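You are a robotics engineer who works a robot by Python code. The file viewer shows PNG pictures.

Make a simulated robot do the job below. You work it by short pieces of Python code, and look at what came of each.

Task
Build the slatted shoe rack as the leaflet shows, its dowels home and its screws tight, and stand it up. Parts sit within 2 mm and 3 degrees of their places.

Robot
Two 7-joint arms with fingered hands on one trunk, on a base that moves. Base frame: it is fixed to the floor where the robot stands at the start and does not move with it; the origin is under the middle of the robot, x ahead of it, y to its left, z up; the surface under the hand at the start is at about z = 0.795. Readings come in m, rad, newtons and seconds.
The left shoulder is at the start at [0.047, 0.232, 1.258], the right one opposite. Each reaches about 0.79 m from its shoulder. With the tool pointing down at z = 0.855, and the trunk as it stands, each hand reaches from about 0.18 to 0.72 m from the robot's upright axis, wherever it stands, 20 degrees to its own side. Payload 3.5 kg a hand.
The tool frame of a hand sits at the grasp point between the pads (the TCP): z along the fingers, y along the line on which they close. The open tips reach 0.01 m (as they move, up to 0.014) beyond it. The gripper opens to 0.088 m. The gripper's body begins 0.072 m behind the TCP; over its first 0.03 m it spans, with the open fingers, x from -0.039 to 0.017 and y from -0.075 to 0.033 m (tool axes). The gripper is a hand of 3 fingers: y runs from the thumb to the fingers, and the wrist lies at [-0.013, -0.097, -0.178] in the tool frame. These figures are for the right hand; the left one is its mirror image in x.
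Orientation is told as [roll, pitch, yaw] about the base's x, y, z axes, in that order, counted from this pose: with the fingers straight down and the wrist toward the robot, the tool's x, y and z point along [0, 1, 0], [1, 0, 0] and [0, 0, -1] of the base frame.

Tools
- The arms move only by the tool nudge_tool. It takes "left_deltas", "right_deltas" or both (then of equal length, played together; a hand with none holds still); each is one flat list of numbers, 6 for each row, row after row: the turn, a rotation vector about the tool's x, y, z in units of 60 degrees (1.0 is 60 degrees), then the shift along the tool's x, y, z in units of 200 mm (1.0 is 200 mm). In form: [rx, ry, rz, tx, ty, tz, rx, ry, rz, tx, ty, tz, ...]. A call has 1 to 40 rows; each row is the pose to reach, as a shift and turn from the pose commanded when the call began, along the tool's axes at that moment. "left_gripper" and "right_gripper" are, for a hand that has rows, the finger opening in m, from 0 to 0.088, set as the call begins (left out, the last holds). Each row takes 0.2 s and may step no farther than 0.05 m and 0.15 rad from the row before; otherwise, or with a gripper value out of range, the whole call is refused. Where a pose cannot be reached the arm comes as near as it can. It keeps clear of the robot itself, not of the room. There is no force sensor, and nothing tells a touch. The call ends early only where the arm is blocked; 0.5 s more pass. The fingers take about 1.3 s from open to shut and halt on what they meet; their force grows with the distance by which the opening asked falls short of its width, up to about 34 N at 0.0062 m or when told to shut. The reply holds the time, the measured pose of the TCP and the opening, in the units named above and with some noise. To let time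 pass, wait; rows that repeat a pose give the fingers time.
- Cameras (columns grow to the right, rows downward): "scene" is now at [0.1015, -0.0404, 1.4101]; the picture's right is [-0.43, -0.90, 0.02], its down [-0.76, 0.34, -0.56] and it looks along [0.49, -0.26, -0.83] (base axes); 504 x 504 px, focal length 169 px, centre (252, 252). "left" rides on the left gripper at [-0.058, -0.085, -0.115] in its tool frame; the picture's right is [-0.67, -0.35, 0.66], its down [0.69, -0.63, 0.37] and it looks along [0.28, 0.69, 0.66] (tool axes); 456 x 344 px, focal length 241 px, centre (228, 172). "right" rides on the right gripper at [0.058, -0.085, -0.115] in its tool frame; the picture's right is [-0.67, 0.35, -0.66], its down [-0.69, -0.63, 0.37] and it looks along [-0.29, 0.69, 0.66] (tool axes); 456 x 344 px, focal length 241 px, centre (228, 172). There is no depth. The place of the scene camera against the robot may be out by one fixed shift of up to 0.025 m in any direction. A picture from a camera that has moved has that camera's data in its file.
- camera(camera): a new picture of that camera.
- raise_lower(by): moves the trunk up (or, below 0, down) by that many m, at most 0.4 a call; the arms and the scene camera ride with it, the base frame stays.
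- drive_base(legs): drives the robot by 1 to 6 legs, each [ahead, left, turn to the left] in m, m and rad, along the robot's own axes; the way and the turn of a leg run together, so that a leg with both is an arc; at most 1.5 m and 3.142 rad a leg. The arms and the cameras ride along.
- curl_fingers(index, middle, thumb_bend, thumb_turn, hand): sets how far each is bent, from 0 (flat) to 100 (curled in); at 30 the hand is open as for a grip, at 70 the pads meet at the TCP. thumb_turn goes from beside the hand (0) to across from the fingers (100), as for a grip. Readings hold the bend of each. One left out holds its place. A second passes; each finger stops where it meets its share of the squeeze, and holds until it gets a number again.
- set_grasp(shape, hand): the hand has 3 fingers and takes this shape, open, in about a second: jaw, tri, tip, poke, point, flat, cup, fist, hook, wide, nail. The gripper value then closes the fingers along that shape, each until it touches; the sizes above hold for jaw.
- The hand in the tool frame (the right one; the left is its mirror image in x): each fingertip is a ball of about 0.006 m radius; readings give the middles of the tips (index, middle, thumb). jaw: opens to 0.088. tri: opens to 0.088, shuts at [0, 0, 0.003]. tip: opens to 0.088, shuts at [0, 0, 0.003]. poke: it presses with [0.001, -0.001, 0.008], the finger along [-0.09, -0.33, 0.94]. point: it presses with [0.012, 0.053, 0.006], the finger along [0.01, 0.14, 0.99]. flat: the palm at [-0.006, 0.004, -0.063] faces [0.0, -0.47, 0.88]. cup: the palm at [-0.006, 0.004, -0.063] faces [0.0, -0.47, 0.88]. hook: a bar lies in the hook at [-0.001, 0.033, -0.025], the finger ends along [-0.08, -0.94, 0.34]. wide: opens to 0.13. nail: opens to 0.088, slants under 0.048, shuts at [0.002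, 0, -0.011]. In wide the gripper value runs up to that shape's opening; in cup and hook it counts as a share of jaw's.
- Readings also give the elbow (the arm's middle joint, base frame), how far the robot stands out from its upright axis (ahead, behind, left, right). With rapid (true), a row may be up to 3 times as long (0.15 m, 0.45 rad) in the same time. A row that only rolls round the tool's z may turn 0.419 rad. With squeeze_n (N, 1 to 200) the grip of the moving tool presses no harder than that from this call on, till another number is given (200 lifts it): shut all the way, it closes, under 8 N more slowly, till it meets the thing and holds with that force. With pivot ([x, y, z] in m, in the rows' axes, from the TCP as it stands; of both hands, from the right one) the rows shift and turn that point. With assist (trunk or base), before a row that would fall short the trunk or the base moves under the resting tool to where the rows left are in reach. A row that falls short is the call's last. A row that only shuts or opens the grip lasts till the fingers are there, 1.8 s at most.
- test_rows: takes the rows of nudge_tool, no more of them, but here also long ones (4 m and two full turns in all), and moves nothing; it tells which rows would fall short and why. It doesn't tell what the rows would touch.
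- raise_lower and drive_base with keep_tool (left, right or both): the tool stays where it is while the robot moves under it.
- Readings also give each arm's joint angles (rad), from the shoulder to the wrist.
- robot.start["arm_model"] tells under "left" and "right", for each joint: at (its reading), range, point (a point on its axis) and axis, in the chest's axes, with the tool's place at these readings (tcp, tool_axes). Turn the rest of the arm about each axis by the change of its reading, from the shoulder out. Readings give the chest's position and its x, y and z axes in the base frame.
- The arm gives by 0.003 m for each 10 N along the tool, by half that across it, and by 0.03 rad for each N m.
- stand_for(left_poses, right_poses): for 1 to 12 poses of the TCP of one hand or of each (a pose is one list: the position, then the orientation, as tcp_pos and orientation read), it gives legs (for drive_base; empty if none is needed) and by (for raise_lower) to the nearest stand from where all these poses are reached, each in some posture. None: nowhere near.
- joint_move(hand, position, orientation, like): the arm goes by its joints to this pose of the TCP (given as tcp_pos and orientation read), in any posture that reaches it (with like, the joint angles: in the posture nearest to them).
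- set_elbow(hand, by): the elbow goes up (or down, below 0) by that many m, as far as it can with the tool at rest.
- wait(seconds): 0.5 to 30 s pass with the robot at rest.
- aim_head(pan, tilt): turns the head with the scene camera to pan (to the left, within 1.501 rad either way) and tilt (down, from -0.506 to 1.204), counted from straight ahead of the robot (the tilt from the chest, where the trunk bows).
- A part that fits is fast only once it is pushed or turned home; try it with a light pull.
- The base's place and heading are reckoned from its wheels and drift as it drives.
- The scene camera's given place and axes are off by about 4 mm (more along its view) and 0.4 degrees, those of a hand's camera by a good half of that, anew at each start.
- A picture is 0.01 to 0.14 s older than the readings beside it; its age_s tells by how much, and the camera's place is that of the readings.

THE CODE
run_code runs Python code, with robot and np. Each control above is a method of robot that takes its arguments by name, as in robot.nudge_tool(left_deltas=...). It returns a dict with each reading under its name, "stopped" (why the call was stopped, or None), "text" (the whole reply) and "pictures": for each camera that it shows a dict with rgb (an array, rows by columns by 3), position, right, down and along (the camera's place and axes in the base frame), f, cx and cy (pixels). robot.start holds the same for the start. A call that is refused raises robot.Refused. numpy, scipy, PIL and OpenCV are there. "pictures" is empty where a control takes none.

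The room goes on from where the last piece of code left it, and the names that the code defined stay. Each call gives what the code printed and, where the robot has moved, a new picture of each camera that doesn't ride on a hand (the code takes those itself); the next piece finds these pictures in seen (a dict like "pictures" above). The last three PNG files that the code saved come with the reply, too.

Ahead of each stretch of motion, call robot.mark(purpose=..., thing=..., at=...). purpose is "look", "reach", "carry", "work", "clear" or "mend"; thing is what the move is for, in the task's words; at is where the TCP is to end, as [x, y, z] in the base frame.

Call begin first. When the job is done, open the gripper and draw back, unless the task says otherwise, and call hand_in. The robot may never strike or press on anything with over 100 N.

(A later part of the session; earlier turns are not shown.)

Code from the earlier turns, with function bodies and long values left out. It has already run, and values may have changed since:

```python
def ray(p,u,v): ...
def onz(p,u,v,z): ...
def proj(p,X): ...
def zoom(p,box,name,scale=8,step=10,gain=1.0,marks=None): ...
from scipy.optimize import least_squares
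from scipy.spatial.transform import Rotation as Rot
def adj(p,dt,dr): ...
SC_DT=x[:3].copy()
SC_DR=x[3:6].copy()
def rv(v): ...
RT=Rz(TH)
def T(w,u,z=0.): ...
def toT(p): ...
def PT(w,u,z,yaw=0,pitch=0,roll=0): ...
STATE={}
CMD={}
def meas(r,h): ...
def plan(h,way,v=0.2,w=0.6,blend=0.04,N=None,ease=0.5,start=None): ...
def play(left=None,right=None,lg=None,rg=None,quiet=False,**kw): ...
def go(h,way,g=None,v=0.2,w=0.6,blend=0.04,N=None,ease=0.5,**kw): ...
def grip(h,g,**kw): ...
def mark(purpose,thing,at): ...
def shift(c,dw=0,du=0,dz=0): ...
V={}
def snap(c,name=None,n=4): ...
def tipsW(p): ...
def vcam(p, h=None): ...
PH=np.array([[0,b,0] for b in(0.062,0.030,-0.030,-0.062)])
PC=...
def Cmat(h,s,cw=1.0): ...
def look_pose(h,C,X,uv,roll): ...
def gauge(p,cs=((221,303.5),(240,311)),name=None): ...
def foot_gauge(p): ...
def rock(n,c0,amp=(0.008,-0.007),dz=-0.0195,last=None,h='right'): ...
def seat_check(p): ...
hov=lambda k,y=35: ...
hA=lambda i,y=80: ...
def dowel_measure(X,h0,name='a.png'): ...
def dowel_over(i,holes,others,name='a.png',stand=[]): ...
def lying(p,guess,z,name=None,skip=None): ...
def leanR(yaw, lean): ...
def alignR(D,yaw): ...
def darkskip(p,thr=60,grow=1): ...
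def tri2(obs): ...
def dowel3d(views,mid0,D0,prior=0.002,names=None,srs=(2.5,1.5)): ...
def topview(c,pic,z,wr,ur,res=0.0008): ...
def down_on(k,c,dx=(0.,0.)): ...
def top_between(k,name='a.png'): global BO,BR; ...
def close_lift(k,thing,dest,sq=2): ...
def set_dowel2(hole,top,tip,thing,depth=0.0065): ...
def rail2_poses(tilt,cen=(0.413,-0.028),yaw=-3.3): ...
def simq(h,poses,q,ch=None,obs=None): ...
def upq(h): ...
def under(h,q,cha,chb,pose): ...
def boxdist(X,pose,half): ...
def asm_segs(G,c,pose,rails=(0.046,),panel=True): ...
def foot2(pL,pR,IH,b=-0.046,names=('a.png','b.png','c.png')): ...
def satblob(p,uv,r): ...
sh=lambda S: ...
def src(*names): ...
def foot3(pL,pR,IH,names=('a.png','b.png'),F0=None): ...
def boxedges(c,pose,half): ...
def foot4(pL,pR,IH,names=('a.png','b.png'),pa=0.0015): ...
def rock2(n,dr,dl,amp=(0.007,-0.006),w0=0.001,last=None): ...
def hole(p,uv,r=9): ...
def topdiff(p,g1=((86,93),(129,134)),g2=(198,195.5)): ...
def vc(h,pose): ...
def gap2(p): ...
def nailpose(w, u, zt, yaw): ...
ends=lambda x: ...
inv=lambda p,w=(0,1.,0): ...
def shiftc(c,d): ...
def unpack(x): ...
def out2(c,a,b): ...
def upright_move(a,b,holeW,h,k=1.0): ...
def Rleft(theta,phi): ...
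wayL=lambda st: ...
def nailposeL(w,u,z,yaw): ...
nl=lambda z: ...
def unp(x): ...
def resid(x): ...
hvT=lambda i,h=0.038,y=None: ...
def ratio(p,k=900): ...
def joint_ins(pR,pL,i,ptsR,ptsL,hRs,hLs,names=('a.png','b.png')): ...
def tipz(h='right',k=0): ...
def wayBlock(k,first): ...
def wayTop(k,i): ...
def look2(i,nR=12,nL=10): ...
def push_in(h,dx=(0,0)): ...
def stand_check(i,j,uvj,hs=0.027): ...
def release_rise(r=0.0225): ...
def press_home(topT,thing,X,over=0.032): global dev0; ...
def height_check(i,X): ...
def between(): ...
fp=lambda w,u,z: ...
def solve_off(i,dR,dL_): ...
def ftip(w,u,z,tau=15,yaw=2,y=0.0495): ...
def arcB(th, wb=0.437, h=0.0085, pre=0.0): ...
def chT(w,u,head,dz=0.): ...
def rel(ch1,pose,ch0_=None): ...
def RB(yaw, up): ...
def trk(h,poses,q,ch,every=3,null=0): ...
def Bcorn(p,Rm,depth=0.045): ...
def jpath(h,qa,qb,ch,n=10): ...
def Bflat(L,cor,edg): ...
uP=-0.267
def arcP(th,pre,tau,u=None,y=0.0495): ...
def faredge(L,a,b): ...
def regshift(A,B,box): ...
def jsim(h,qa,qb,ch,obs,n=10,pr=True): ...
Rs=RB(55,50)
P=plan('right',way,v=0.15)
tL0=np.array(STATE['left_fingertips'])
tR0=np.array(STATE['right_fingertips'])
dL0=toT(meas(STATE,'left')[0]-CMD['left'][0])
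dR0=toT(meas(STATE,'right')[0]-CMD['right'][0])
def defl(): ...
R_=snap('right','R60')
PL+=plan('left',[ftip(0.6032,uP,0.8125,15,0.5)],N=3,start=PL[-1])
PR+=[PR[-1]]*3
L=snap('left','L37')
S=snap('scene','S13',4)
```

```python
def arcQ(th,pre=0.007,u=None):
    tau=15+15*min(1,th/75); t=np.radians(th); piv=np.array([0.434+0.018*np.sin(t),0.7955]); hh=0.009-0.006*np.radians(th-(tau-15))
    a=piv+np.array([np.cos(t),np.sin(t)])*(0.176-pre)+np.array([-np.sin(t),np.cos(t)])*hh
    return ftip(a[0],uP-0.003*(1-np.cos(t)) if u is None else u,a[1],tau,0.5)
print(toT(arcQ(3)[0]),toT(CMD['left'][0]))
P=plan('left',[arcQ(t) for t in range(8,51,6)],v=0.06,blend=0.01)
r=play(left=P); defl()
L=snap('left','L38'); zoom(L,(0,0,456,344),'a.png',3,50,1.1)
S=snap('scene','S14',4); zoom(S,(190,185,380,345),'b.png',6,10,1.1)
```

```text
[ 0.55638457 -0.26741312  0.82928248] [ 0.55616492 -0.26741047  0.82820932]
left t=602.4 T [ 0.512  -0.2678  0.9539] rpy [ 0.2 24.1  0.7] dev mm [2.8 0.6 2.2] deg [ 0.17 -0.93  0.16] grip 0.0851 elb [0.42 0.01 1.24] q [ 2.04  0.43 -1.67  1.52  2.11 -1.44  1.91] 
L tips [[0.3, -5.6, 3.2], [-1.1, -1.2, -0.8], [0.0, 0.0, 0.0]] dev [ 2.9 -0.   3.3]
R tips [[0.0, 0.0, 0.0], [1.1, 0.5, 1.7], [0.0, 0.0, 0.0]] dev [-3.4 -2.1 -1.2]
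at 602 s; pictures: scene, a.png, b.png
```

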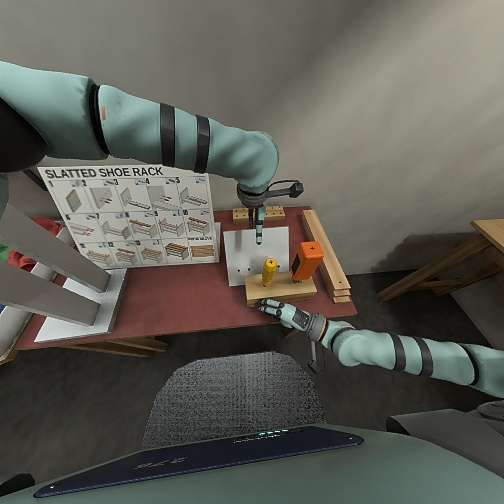

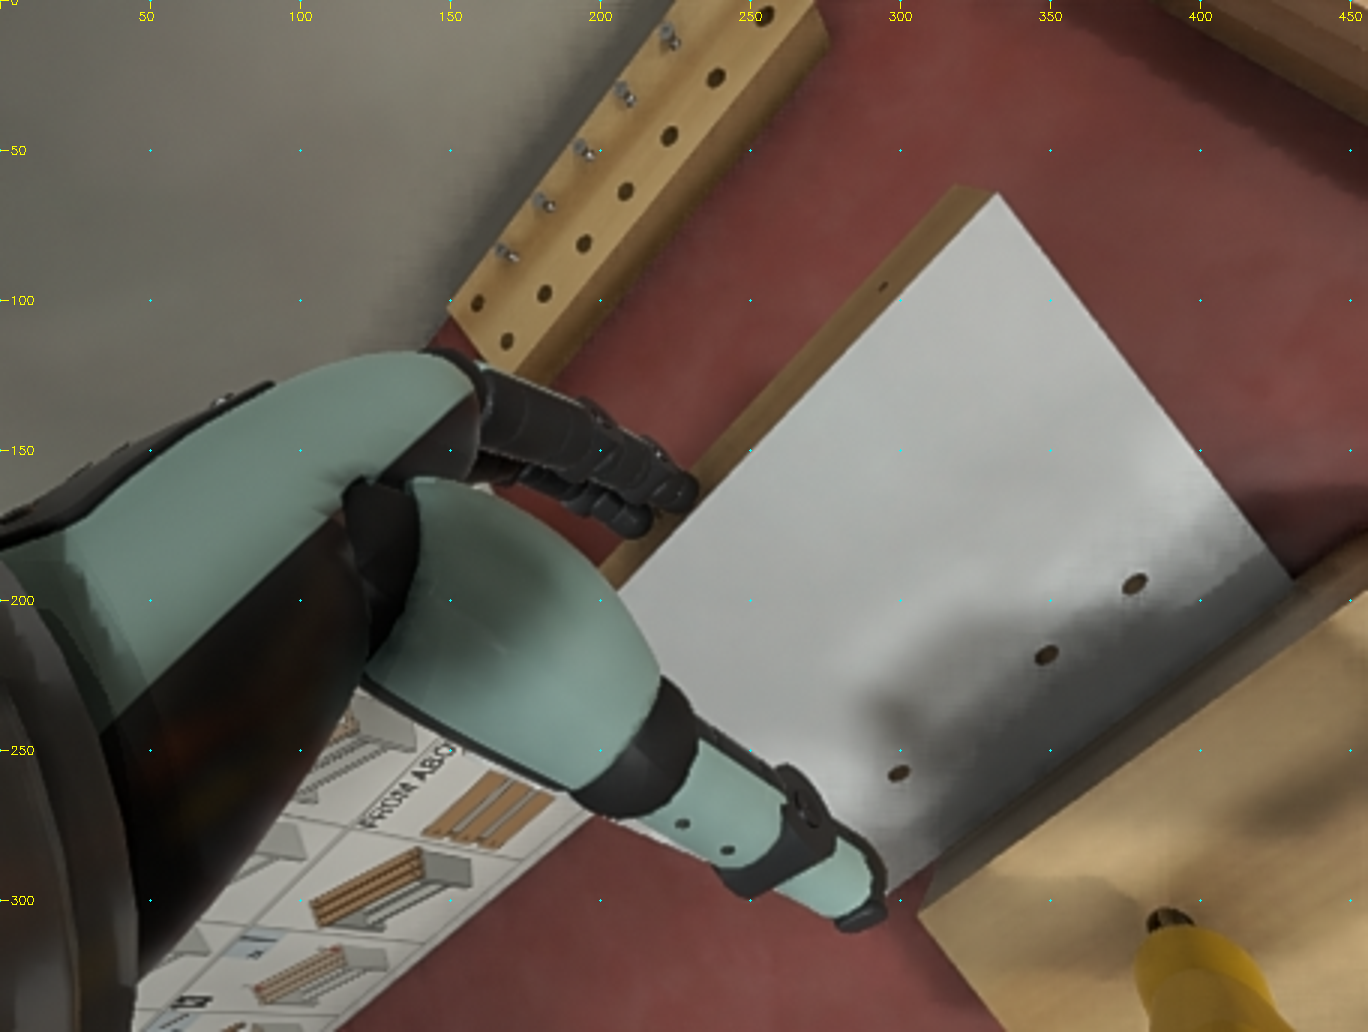

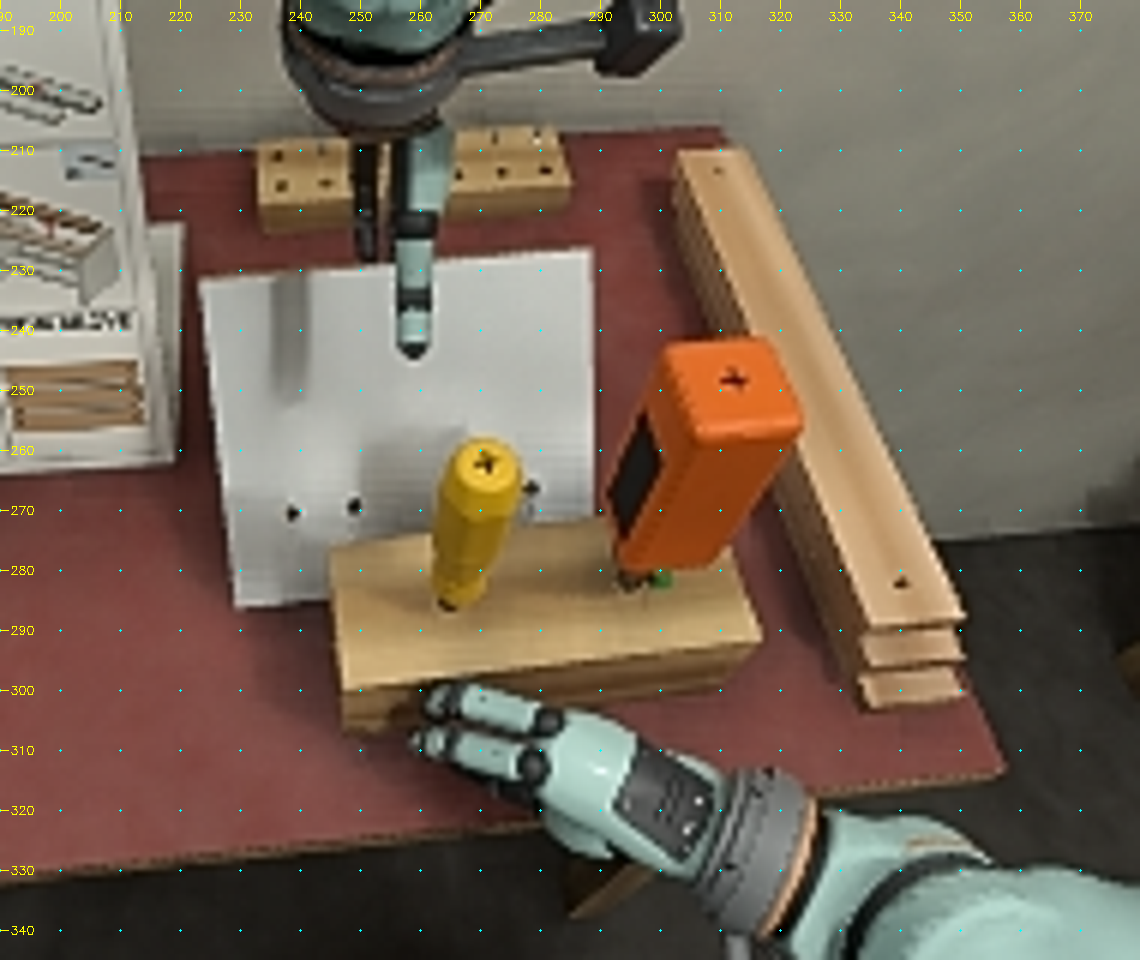

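```python
def pnp(c,obj,px,guess):
    def f(x):
        Rm=rv(x[3:])@guess[1]; return (proj(c,guess[0]+x[:3]+obj@Rm.T)-px).ravel()
    s=least_squares(f,np.zeros(6),x_scale=[.001]*3+[.01]*3); x=s.x
    print('pnp res',np.abs(s.fun).max().round(2),'sd mm',(np.sqrt(np.diag(np.linalg.inv(s.jac.T@s.jac)))[:3]*0.4e3).round(1))
    return guess[0]+x[:3],rv(x[3:])@guess[1]
c=vcam(L)
px=np.array([hole(L,uv,8) for uv in[(378,194.5),(349,218),(299.5,257.5)]]+[(332.5,64.5),(318.5,61.5),(432,193.5)])
obj=np.array([PH[3],PH[2],PH[1],PC['fr'],PC['fr']+[0,0,-0.018],PC['nr']])
Bp=pnp(c,obj[:5],px[:5],(T(0.465,-0.275,0.845),RT@rv([0,-np.radians(50),0])))
print(toT(Bp[0]).round(4),np.degrees(Rot.from_matrix(RT.T@Bp[1]).as_euler('xyz')).round(1))
print('tips in B',((tipsW(L)-Bp[0])@Bp[1]).round(4))
for k in PC: print(k,toT(Bp[0]+Bp[1]@PC[k]).round(4),toT(Bp[0]+Bp[1]@(PC[k]-[0,0,0.018])).round(4))
ph=hole(L,(294.3,95.3),4); o,d=ray(c,*ph); o=(o-Bp[0])@Bp[1]; d=d@Bp[1]; print('pilot',(o+d*(0.1213-o[0])/d[0]).round(4))
print('blk corner',toT(onz(c,306.3,304.5,0.858)).round(4),'yhole',toT(onz(c,389.5,309,0.858)).round(4))
```

```text
pnp res 0.81 sd mm [0.2 0.2 0.7]
[ 0.464  -0.2752  0.8428] [ -0.4 -48.4   1.1]
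tips in B [[ 0.1238 -0.0005 -0.0063]
 [ 0.1269  0.0129 -0.0098]
 [ 0.0988  0.0061  0.0843]]
nl [ 0.4303 -0.1808  0.8059] [ 0.4438 -0.1807  0.794 ]
nr [ 0.433  -0.3708  0.8068] [ 0.4465 -0.3706  0.7948]
fl [ 0.5431 -0.1787  0.9331] [ 0.5566 -0.1785  0.9212]
fr [ 0.5458 -0.3686  0.9339] [ 0.5592 -0.3685  0.922 ]
pilot [ 0.1213 -0.0678 -0.0087]
blk corner [ 0.4311 -0.2274  0.858 ] yhole [ 0.3974 -0.2813  0.858 ]
at 602 s; pictures: none, as the robot has not moved
```

```python
def arcQ2(th):
    tau=15+15*min(1,th/75); t=np.radians(th); f=min(1,(th-50)/25); pre=0.007-0.002*f
    piv=np.array([0.434-0.002*f+0.018*np.sin(t),0.7955]); hh=0.009-0.006*np.radians(th-(tau-15))+0.003*f
    a=piv+np.array([np.cos(t),np.sin(t)])*(0.176-pre)+np.array([-np.sin(t),np.cos(t)])*hh
    return ftip(a[0],uP-0.003*(1-np.cos(t)),a[1],tau,0.5)
P=plan('left',[arcQ2(t) for t in (56,62,68,74,80,85,90)],v=0.06,blend=0.01)
r=play(left=P); defl()
L=snap('left','L39'); zoom(L,(0,0,456,344),'a.png',3,50,1.1)
S=snap('scene','S15',4); zoom(S,(190,185,380,345),'b.png',6,10,1.1)
```

```text
left t=605.1 T [ 0.4068 -0.2703  0.9993] rpy [ 0.2 28.4  0.5] dev mm [2.3 0.1 5.5] deg [ 0.16 -1.64 -0.08] grip 0.0878 elb [0.4  0.02 1.3 ] q [ 2.2   0.49 -1.63  1.82  2.27 -1.44  2.13] 
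L tips [[-0.2, -0.1, 0.6], [-0.6, 2.4, -2.0], [0.0, 0.0, 0.0]] dev [ 2.3 -0.6  6.6]
R tips [[0.0, 0.0, 0.0], [1.1, 0.5, 1.7], [0.0, 0.0, 0.0]] dev [-2.5  0.1 -1.9]
at 605 s; pictures: scene, a.png, b.png
```

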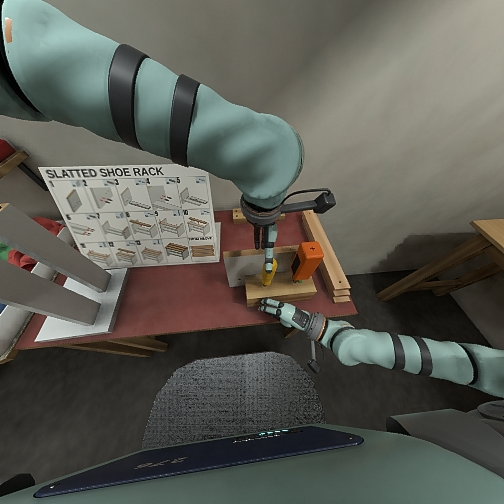

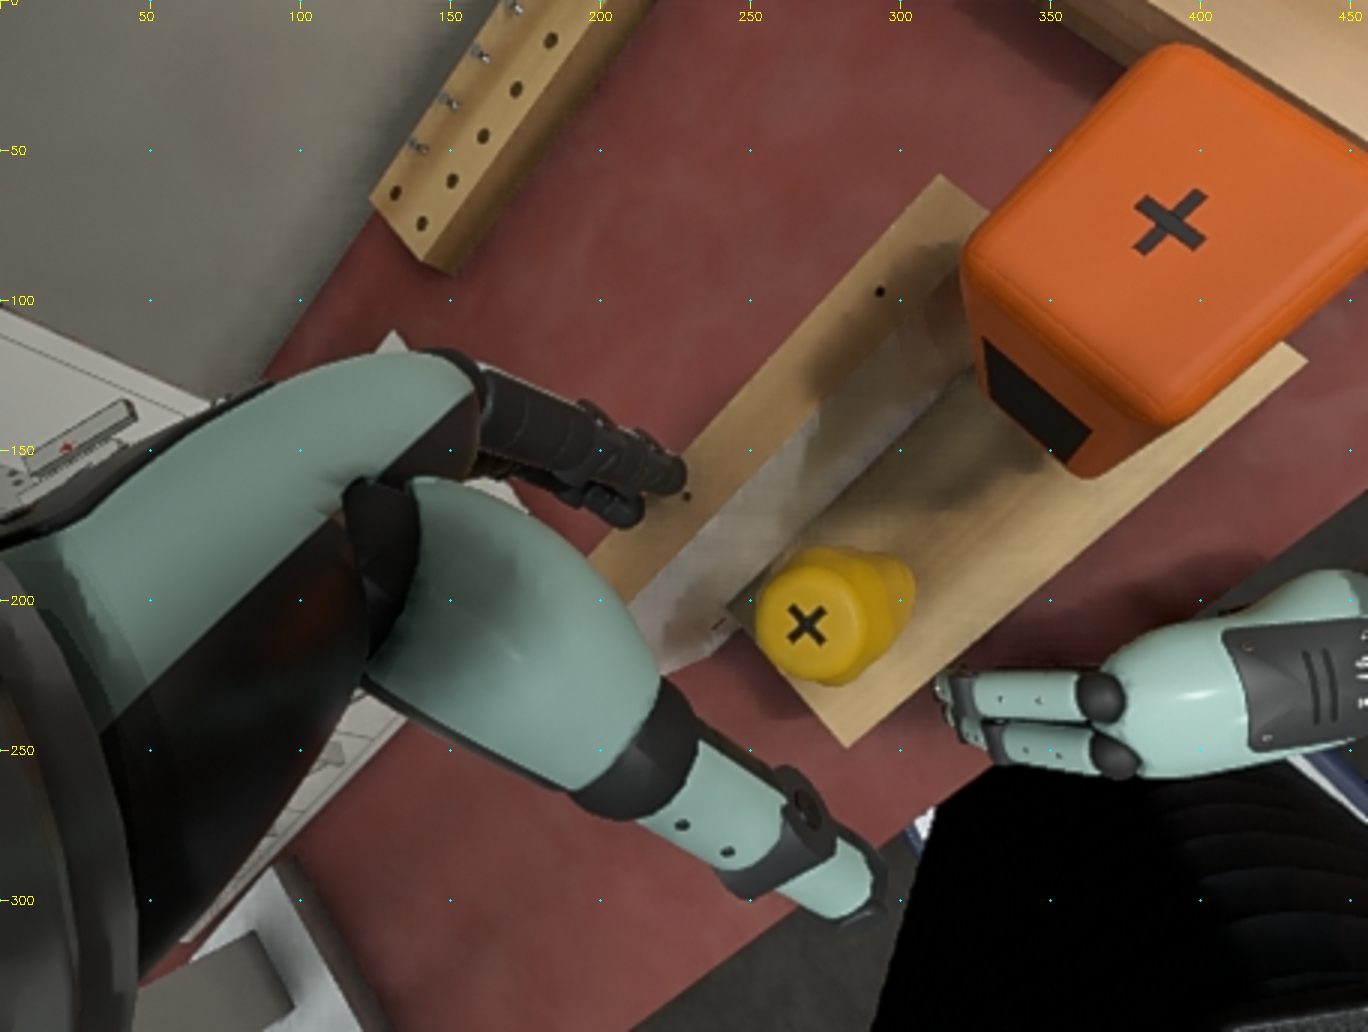

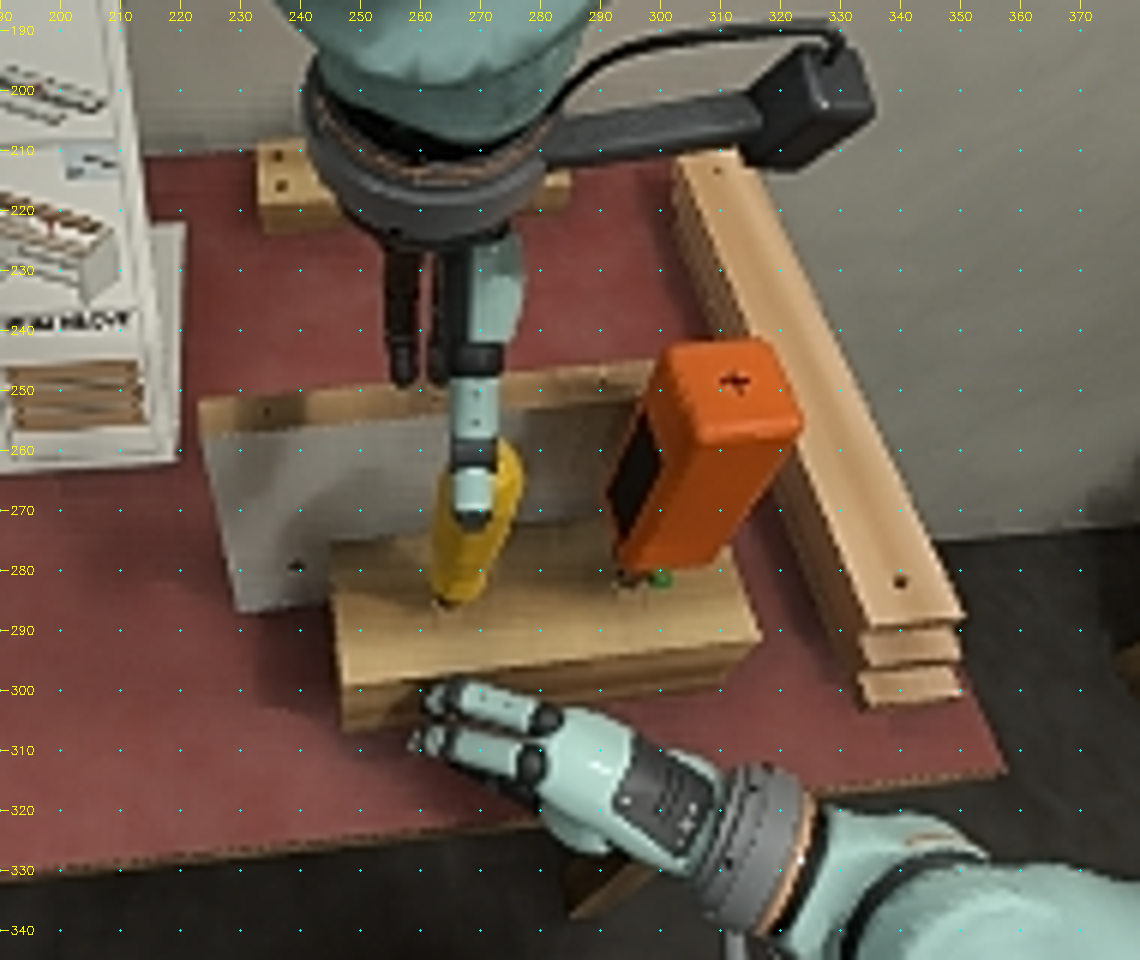

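```python
c=vcam(L); zt=0.9655
for nm,uv in [('far-right corner',(313.3,58)),('pilot R',hole(L,(293,97.3),4)),('pilot M',hole(L,(229,165.3),4)),('far edge',(197,184)),('near edge',(209,203)),('near edge2',(318,90))]: print(nm,toT(onz(c,*uv,zt)).round(4))
print('tips',toT(tipsW(L)).round(4))
print('blk far-left',toT(onz(c,242.5,203,0.858)).round(4),'near-left',toT(onz(c,282.3,249,0.858)).round(4),'near-right',toT(onz(c,436,120.3,0.858)).round(4))
Sa=adj(S,SC_DT,SC_DR)
from numpy.linalg import lstsq
def tri_(rays):
    A=sum(np.eye(3)-np.outer(d,d) for o,d in rays); b=sum((np.eye(3)-np.outer(d,d))@o for o,d in rays); X=np.linalg.solve(A,b)
    return X,[round(float(np.linalg.norm(np.cross(X-o,d))),4) for o,d in rays]
S14a=adj(V['S14'],SC_DT,SC_DR)
X,e=tri_([ray(c,269,208.3),ray(S14a,271.2,262.2)]); print('yellow top',toT(X).round(4),e)
X,e=tri_([ray(c,390.3,73.7),ray(Sa,312.3,248.4)]); print('orange top',toT(X).round(4),e)
X,e=tri_([ray(c,293,97.3),ray(Sa,290.3,248.7)]); print('pilot R',toT(X).round(4),e)
X,e=tri_([ray(c,282.3,249),ray(Sa,246.8,299.3)]); print('blk nl',toT(X).round(4),e)
print('B bottom-left near',toT(onz(Sa,229.3,287,0.7955)).round(4),'top-left near',toT(onz(Sa,223.8,257.5,zt)).round(4),'far',toT(onz(Sa,223.2,251.5,zt)).round(4))
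for uv in [(321,86),(393,14),(388,143),(456,50)]: print(toT(onz(c,*uv,1.016)).round(4))
for uv in [(252,210),(287,210),(269,190),(269,226)]: print(toT(onz(c,*uv,0.985)).round(4))
```

```text
far-right corner [ 0.4554 -0.3704  0.9655]
pilot R [ 0.4457 -0.3434  0.9655]
pilot M [ 0.448  -0.2745  0.9655]
far edge [ 0.4532 -0.2433  0.9655]
near edge [ 0.4342 -0.2415  0.9655]
near edge2 [ 0.4369 -0.3573  0.9655]
tips [[ 0.4498 -0.2772  0.9735]
 [ 0.452  -0.2627  0.9727]
 [ 0.3627 -0.2708  1.0214]]
blk far-left [ 0.4343 -0.2254  0.858 ] near-left [ 0.3639 -0.2274  0.858 ] near-right [ 0.3682 -0.423   0.858 ]
yellow top [ 0.3966 -0.2844  0.9873] [0.0016, 0.0016]
orange top [ 0.4045 -0.3722  1.0137] [0.0001, 0.0001]
pilot R [ 0.4474 -0.345   0.9591] [0.0014, 0.0014]
blk nl [ 0.3637 -0.2283  0.8594] [0.0006, 0.0006]
B bottom-left near [ 0.4311 -0.1787  0.7955] top-left near [ 0.431  -0.1811  0.9655] far [ 0.4485 -0.1798  0.9655]
[ 0.4222 -0.3502  1.016 ]
[ 0.4223 -0.3897  1.016 ]
[ 0.3829 -0.3505  1.016 ]
[ 0.3935 -0.3913  1.016 ]
[ 0.4044 -0.2729  0.985 ]
[ 0.3898 -0.2908  0.985 ]
[ 0.4066 -0.2906  0.985 ]
[ 0.3895 -0.2749  0.985 ]
at 605 s; pictures: none, as the robot has not moved
```

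```python
c0=CMD['left']
mark('work','second side panel',shift(c0,du=0.05)[0])
P=plan('left',[shift(c0,dw=-0.001,du=0.004,dz=0.003),shift(c0,dw=-0.002,du=0.05,dz=0.003)],v=0.04,blend=0.003)
r=play(left=P); defl()
L=snap('left','L40'); zoom(L,(0,0,456,344),'a.png',3,50,1.1)
S=snap('scene','S16',4); zoom(S,(170,185,360,345),'b.png',6,10,1.1)
```

```text
left t=607.2 T [ 0.4021 -0.2217  0.9971] rpy [-0.2 29.4  0.2] dev mm [-0.4 -1.4  0.3] deg [-0.2  -0.61 -0.17] grip 0.0871 elb [0.4  0.07 1.3 ] q [ 2.18  0.65 -1.64  1.98  2.24 -1.42  2.12] 
L tips [[-0.2, -0.1, 0.6], [0.6, 0.3, -0.8], [0.0, 0.0, 0.0]] dev [-0.3 -2.   1.4]
R tips [[0.0, 0.0, 0.0], [1.1, 0.5, 1.7], [0.0, 0.0, 0.0]] dev [-2.3 -0.5 -0.2]
at 607 s; pictures: scene, a.png, b.png
```

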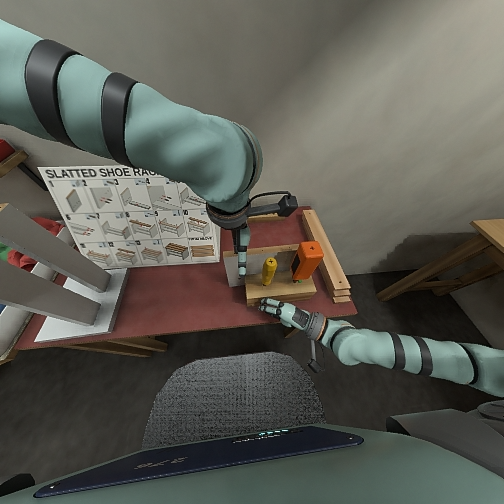

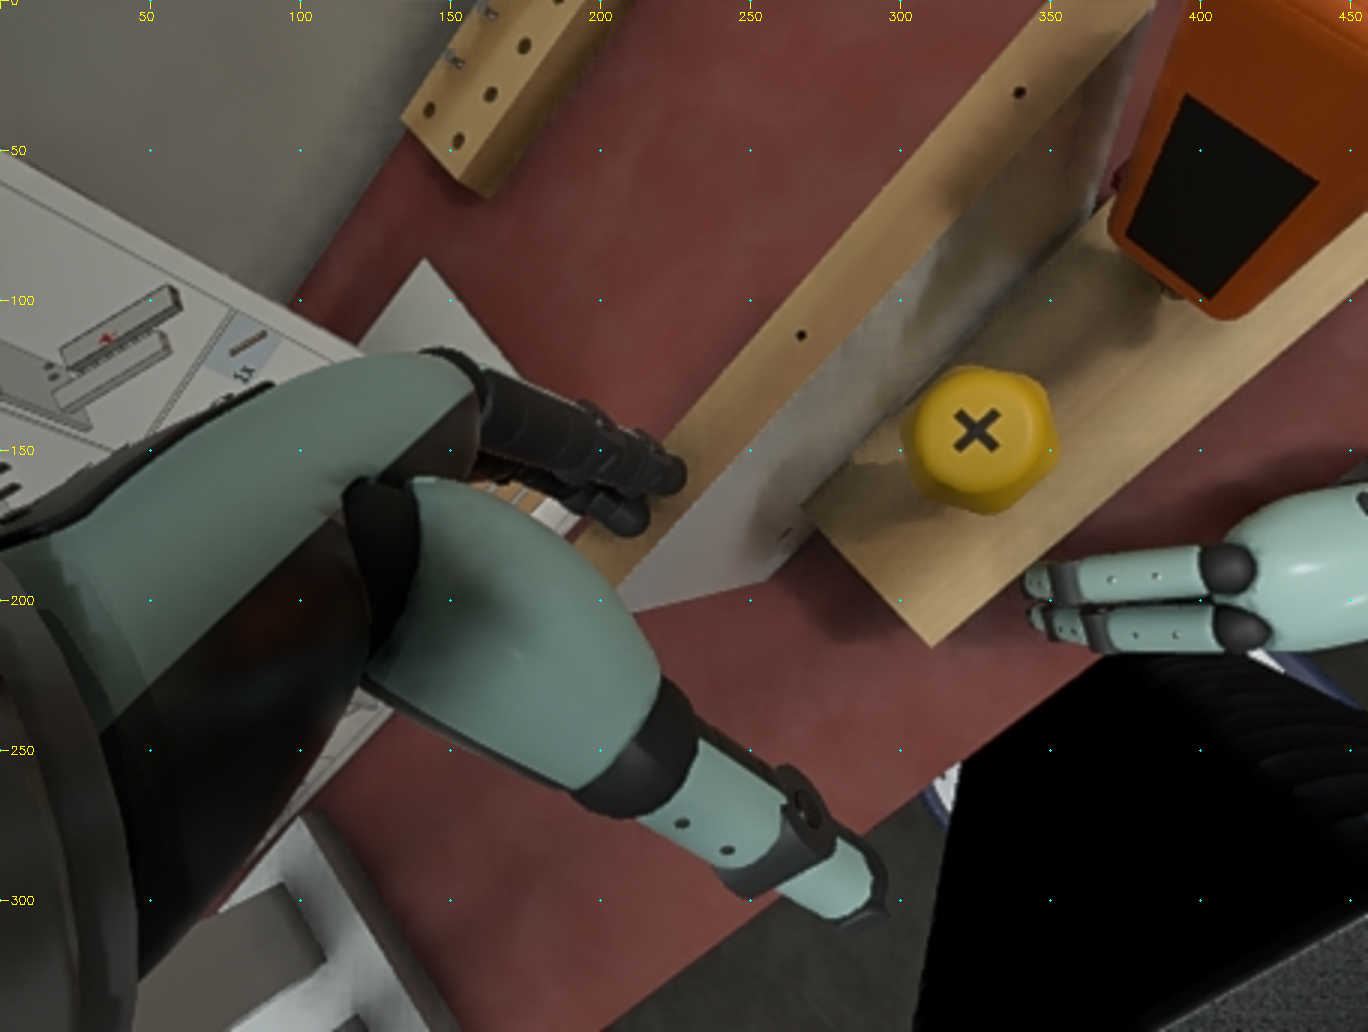

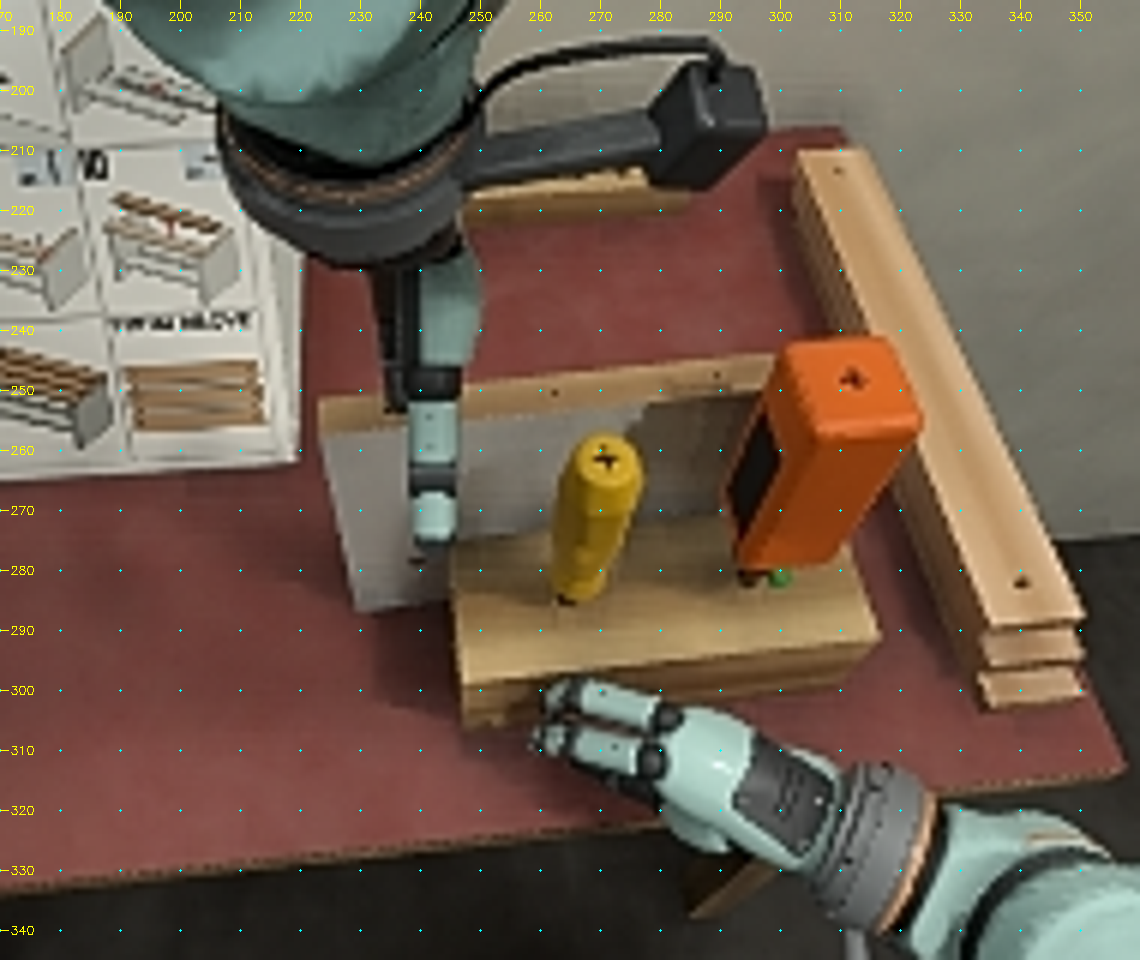

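```python
c=vcam(L)
for nm,uv in [('pilot R',hole(L,(339.7,30.7),4)),('pilot M',hole(L,(267,111.7),4)),('near edge',(208,193)),('far edge',(228,140))]: print(nm,toT(onz(c,*uv,zt)).round(4))
gp=PT(0.4435,-0.225,0.936,1.5)
mark('reach','second side panel',gp[0])
r=go('left',[shift(CMD['left'],dw=0.004,dz=0.010),PT(0.4435,-0.225,0.995,1.5,6),PT(0.4435,-0.225,0.97,1.5),gp],g=0.055,v=0.08,blend=0.015)
L=snap('left','L41'); zoom(L,(0,0,456,344),'a.png',3,50,1.1); print(toT(tipsW(L)).round(4))
```

```text
pilot R [ 0.4484 -0.3431  0.9655]
pilot M [ 0.4462 -0.2756  0.9655]
near edge [ 0.4347 -0.1992  0.9655]
far edge [ 0.4534 -0.2402  0.9655]
left t=609.7 T [ 0.4445 -0.2241  0.9372] rpy [ 0.  -0.1  1.4] dev mm [1.  0.9 1.2] deg [ 0.   -0.11 -0.08] grip 0.0543 elb [ 0.4 -0.   1.3] q [ 2.25  0.45 -1.87  2.14  1.59 -1.44  2.72] 
[[ 0.4776 -0.2307  0.9336]
 [ 0.477  -0.2168  0.9353]
 [ 0.4108 -0.2255  0.9345]]
at 610 s; pictures: scene, a.png
```

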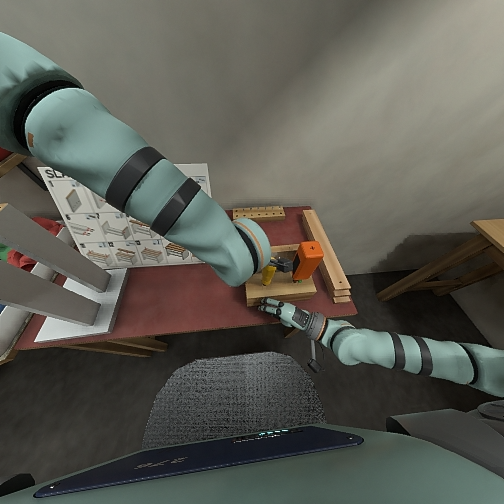

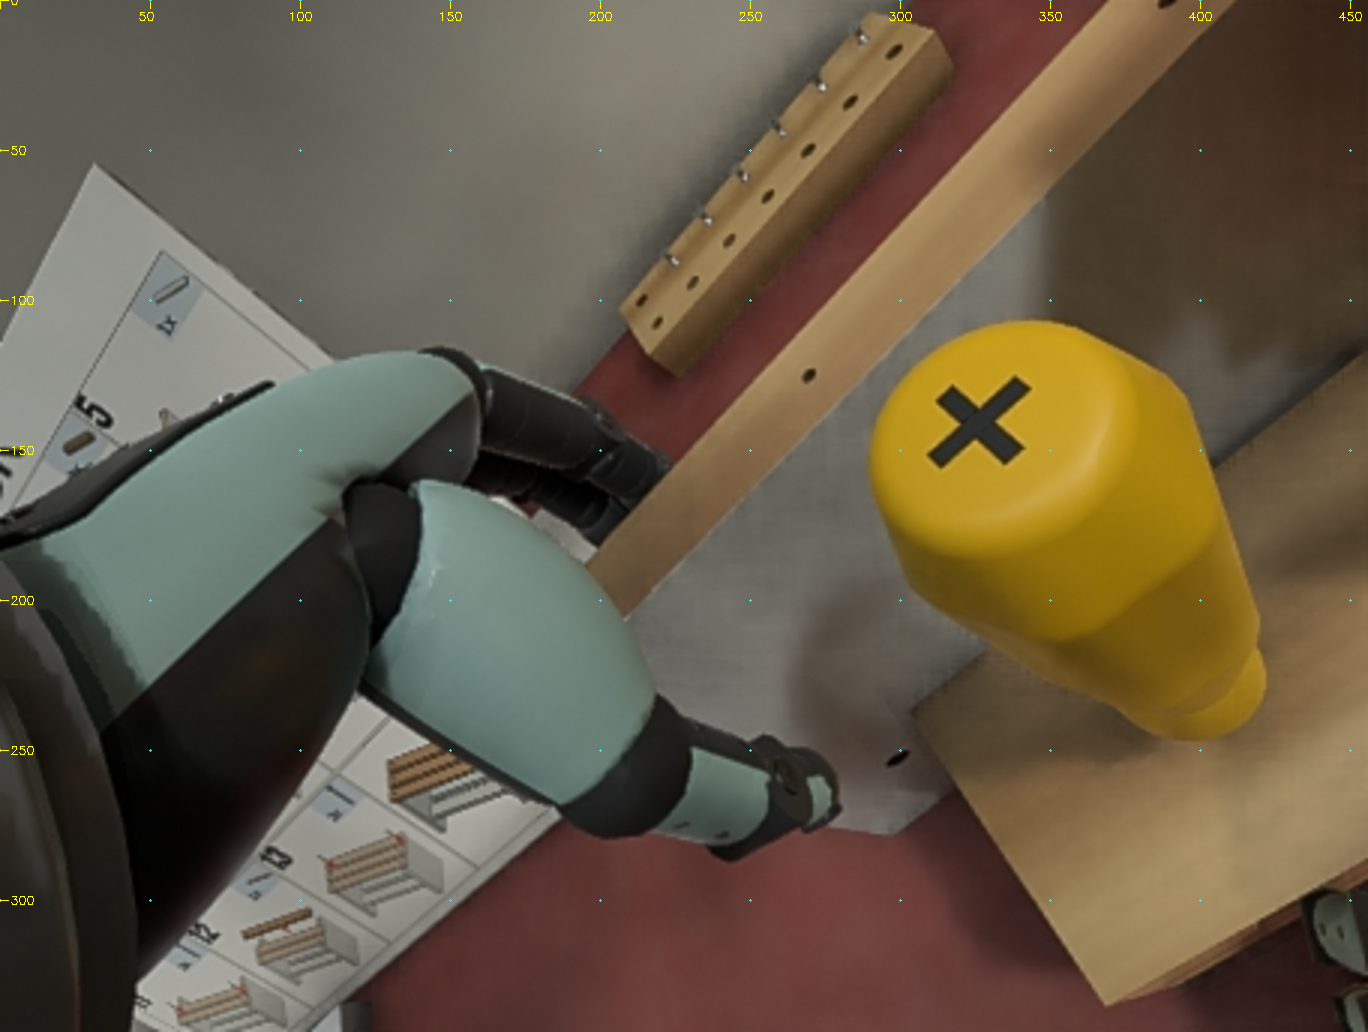

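```python
mark('work','second side panel',shift(gp,du=0.09)[0])
r=grip('left',0.0,squeeze_n=14); print(r['left_fingertips'])
r=go('left',[shift(gp,dw=0.003,du=0.01,dz=0.0005),shift(gp,dw=0.005,du=0.09,dz=0.0005)],v=0.08,blend=0.005)
L=snap('left','L42'); zoom(L,(0,0,456,344),'a.png',3,50,1.1); print(toT(tipsW(L)).round(4))
```

```text
left t=612.4 T [ 0.4432 -0.2246  0.9357] rpy [-0.  -0.1  1.4] dev mm [-0.3  0.4 -0.3] deg [ 0.   -0.06 -0.08] grip 0.0128 elb [ 0.4 -0.   1.3] q [ 2.24  0.45 -1.87  2.14  1.59 -1.44  2.72] 
[[-0.0071, 0.0146, 0.0044], [0.0075, 0.0149, 0.0029], [0.0004, -0.0116, 0.0019]]
left t=614.5 T [ 0.4482 -0.1352  0.935 ] rpy [-0.  -0.1  1.4] dev mm [-0.3 -0.2 -1.5] deg [ 0.   -0.06 -0.08] grip 0.0132 elb [0.39 0.09 1.3 ] q [ 2.2   0.74 -1.98  2.37  1.41 -1.42  2.69] 
[[ 0.463  -0.1419  0.9306]
 [ 0.4629 -0.1273  0.9321]
 [ 0.4366 -0.1351  0.9331]]
at 614 s; pictures: scene, a.png
```

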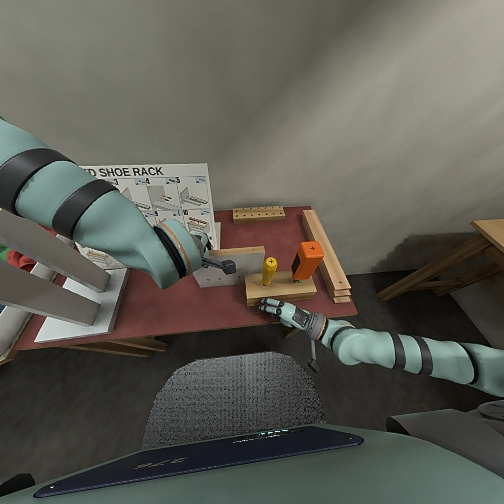

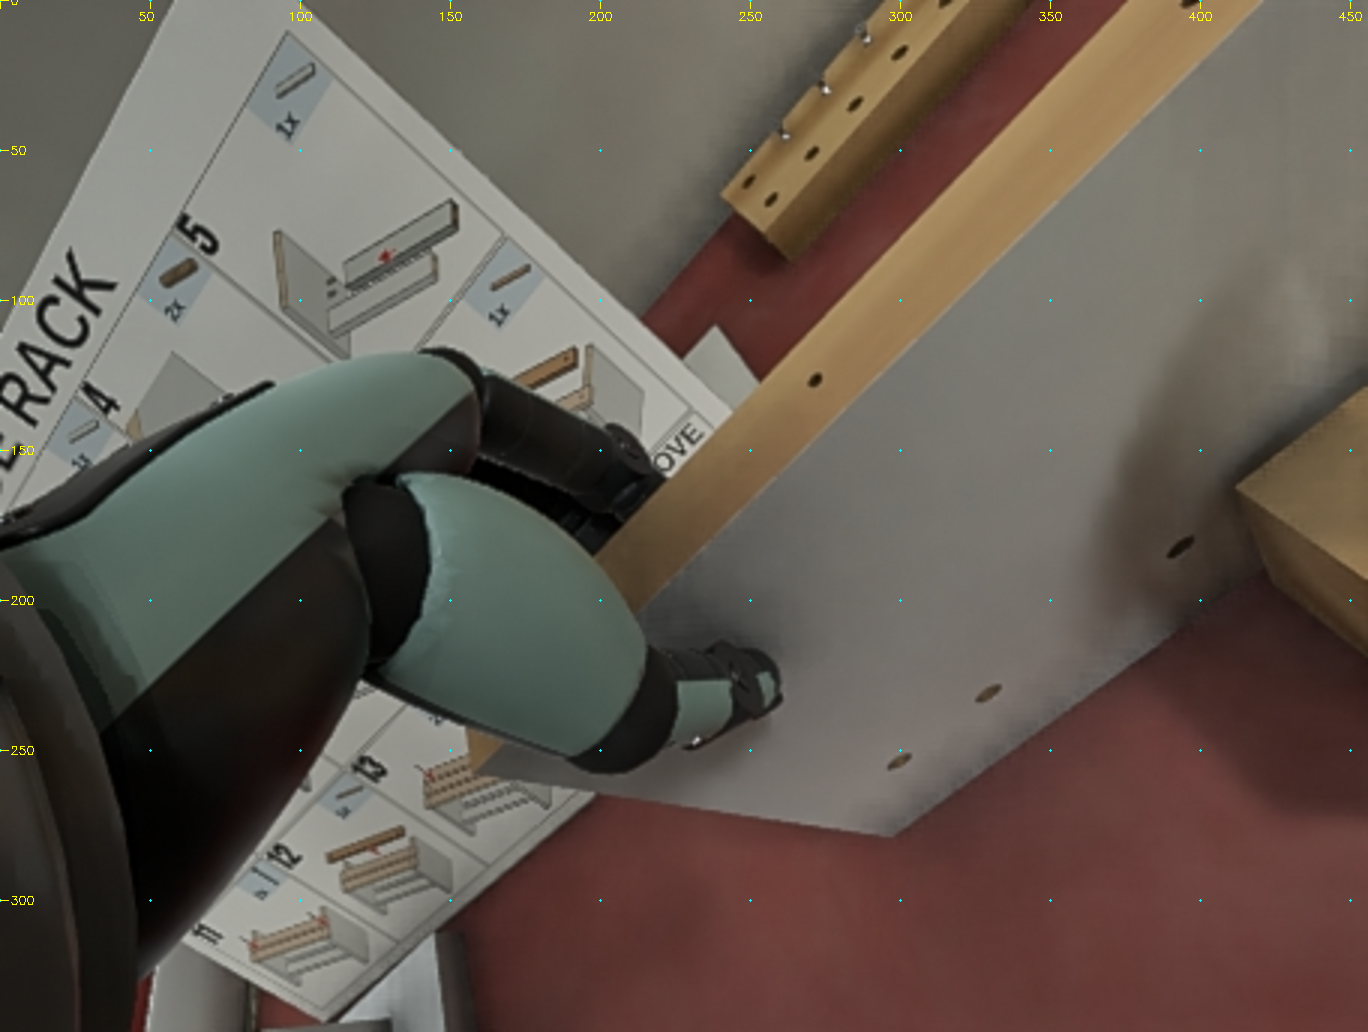

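```python
c=vcam(L)
PIL_=np.array([[0.1213,b,-0.009] for b in(-0.068,0,0.068)])
px=np.array([hole(L,uv,8) for uv in[(300,253.7),(329.5,231),(393.7,182)]]+[hole(L,(271.7,126.7),4),(297.5,278.5),(158,256.5)])
obj=np.array([PH[0],PH[1],PH[2],PIL_[1],PC['nl'],PC['fl']])
Bp=pnp(c,obj,px,(T(0.44,-0.186,0.844),RT@rv([0,-np.radians(90),0])))
def Brep(Bp):
    print('org',toT(Bp[0]).round(4),'up',toT(Bp[1][:,0]).round(3),'row',toT(Bp[1][:,1]).round(3),'n',toT(Bp[1][:,2]).round(3))
Brep(Bp)
print('top mid',toT(Bp[0]+Bp[1]@PIL_[1]).round(4),'tips in B',((tipsW(L)-Bp[0])@Bp[1]).round(4))
for k in PC: print(k,toT(Bp[0]+Bp[1]@PC[k]).round(4))
```

```text
pnp res 0.35 sd mm [0.2 0.1 0.3]
org [ 0.4415 -0.1865  0.8436] up [0.    0.002 1.   ] row [-0.007  1.    -0.002] n [-1.    -0.007  0.   ]
top mid [ 0.4506 -0.1861  0.9649] tips in B [[ 0.0871  0.0443 -0.0217]
 [ 0.0887  0.0588 -0.0217]
 [ 0.0896  0.0513  0.0046]]
nl [ 0.4409 -0.0916  0.7947]
nr [ 0.4422 -0.2816  0.7951]
fl [ 0.441  -0.0912  0.9647]
fr [ 0.4422 -0.2812  0.9651]
at 614 s; pictures: none, as the robot has not moved
```

```python
gp2=PT(0.4500,-0.1865,0.9095,0.5)
mark('reach','second side panel',gp2[0])
c0=CMD['left']
P=[c0,c0]+plan('left',[PT(0.4500,-0.175,0.934,0.5),gp2],v=0.07,blend=0.015)
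r=play(left=P,lg=0.040)
L=snap('left','L43'); zoom(L,(0,0,456,344),'a.png',3,50,1.1); print(toT(tipsW(L)).round(4))
```

```text
left t=617.8 T [ 0.4504 -0.1861  0.9094] rpy [-0.1  0.2  0.4] dev mm [ 0.4  0.4 -0.1] deg [-0.06  0.23 -0.06] grip 0.0391 elb [0.41 0.03 1.28] q [ 2.15  0.54 -1.94  2.22  1.43 -1.43  2.74] 
[[ 0.4765 -0.1936  0.905 ]
 [ 0.4763 -0.178   0.9071]
 [ 0.4245 -0.1861  0.9064]]
at 618 s; pictures: scene, a.png
```

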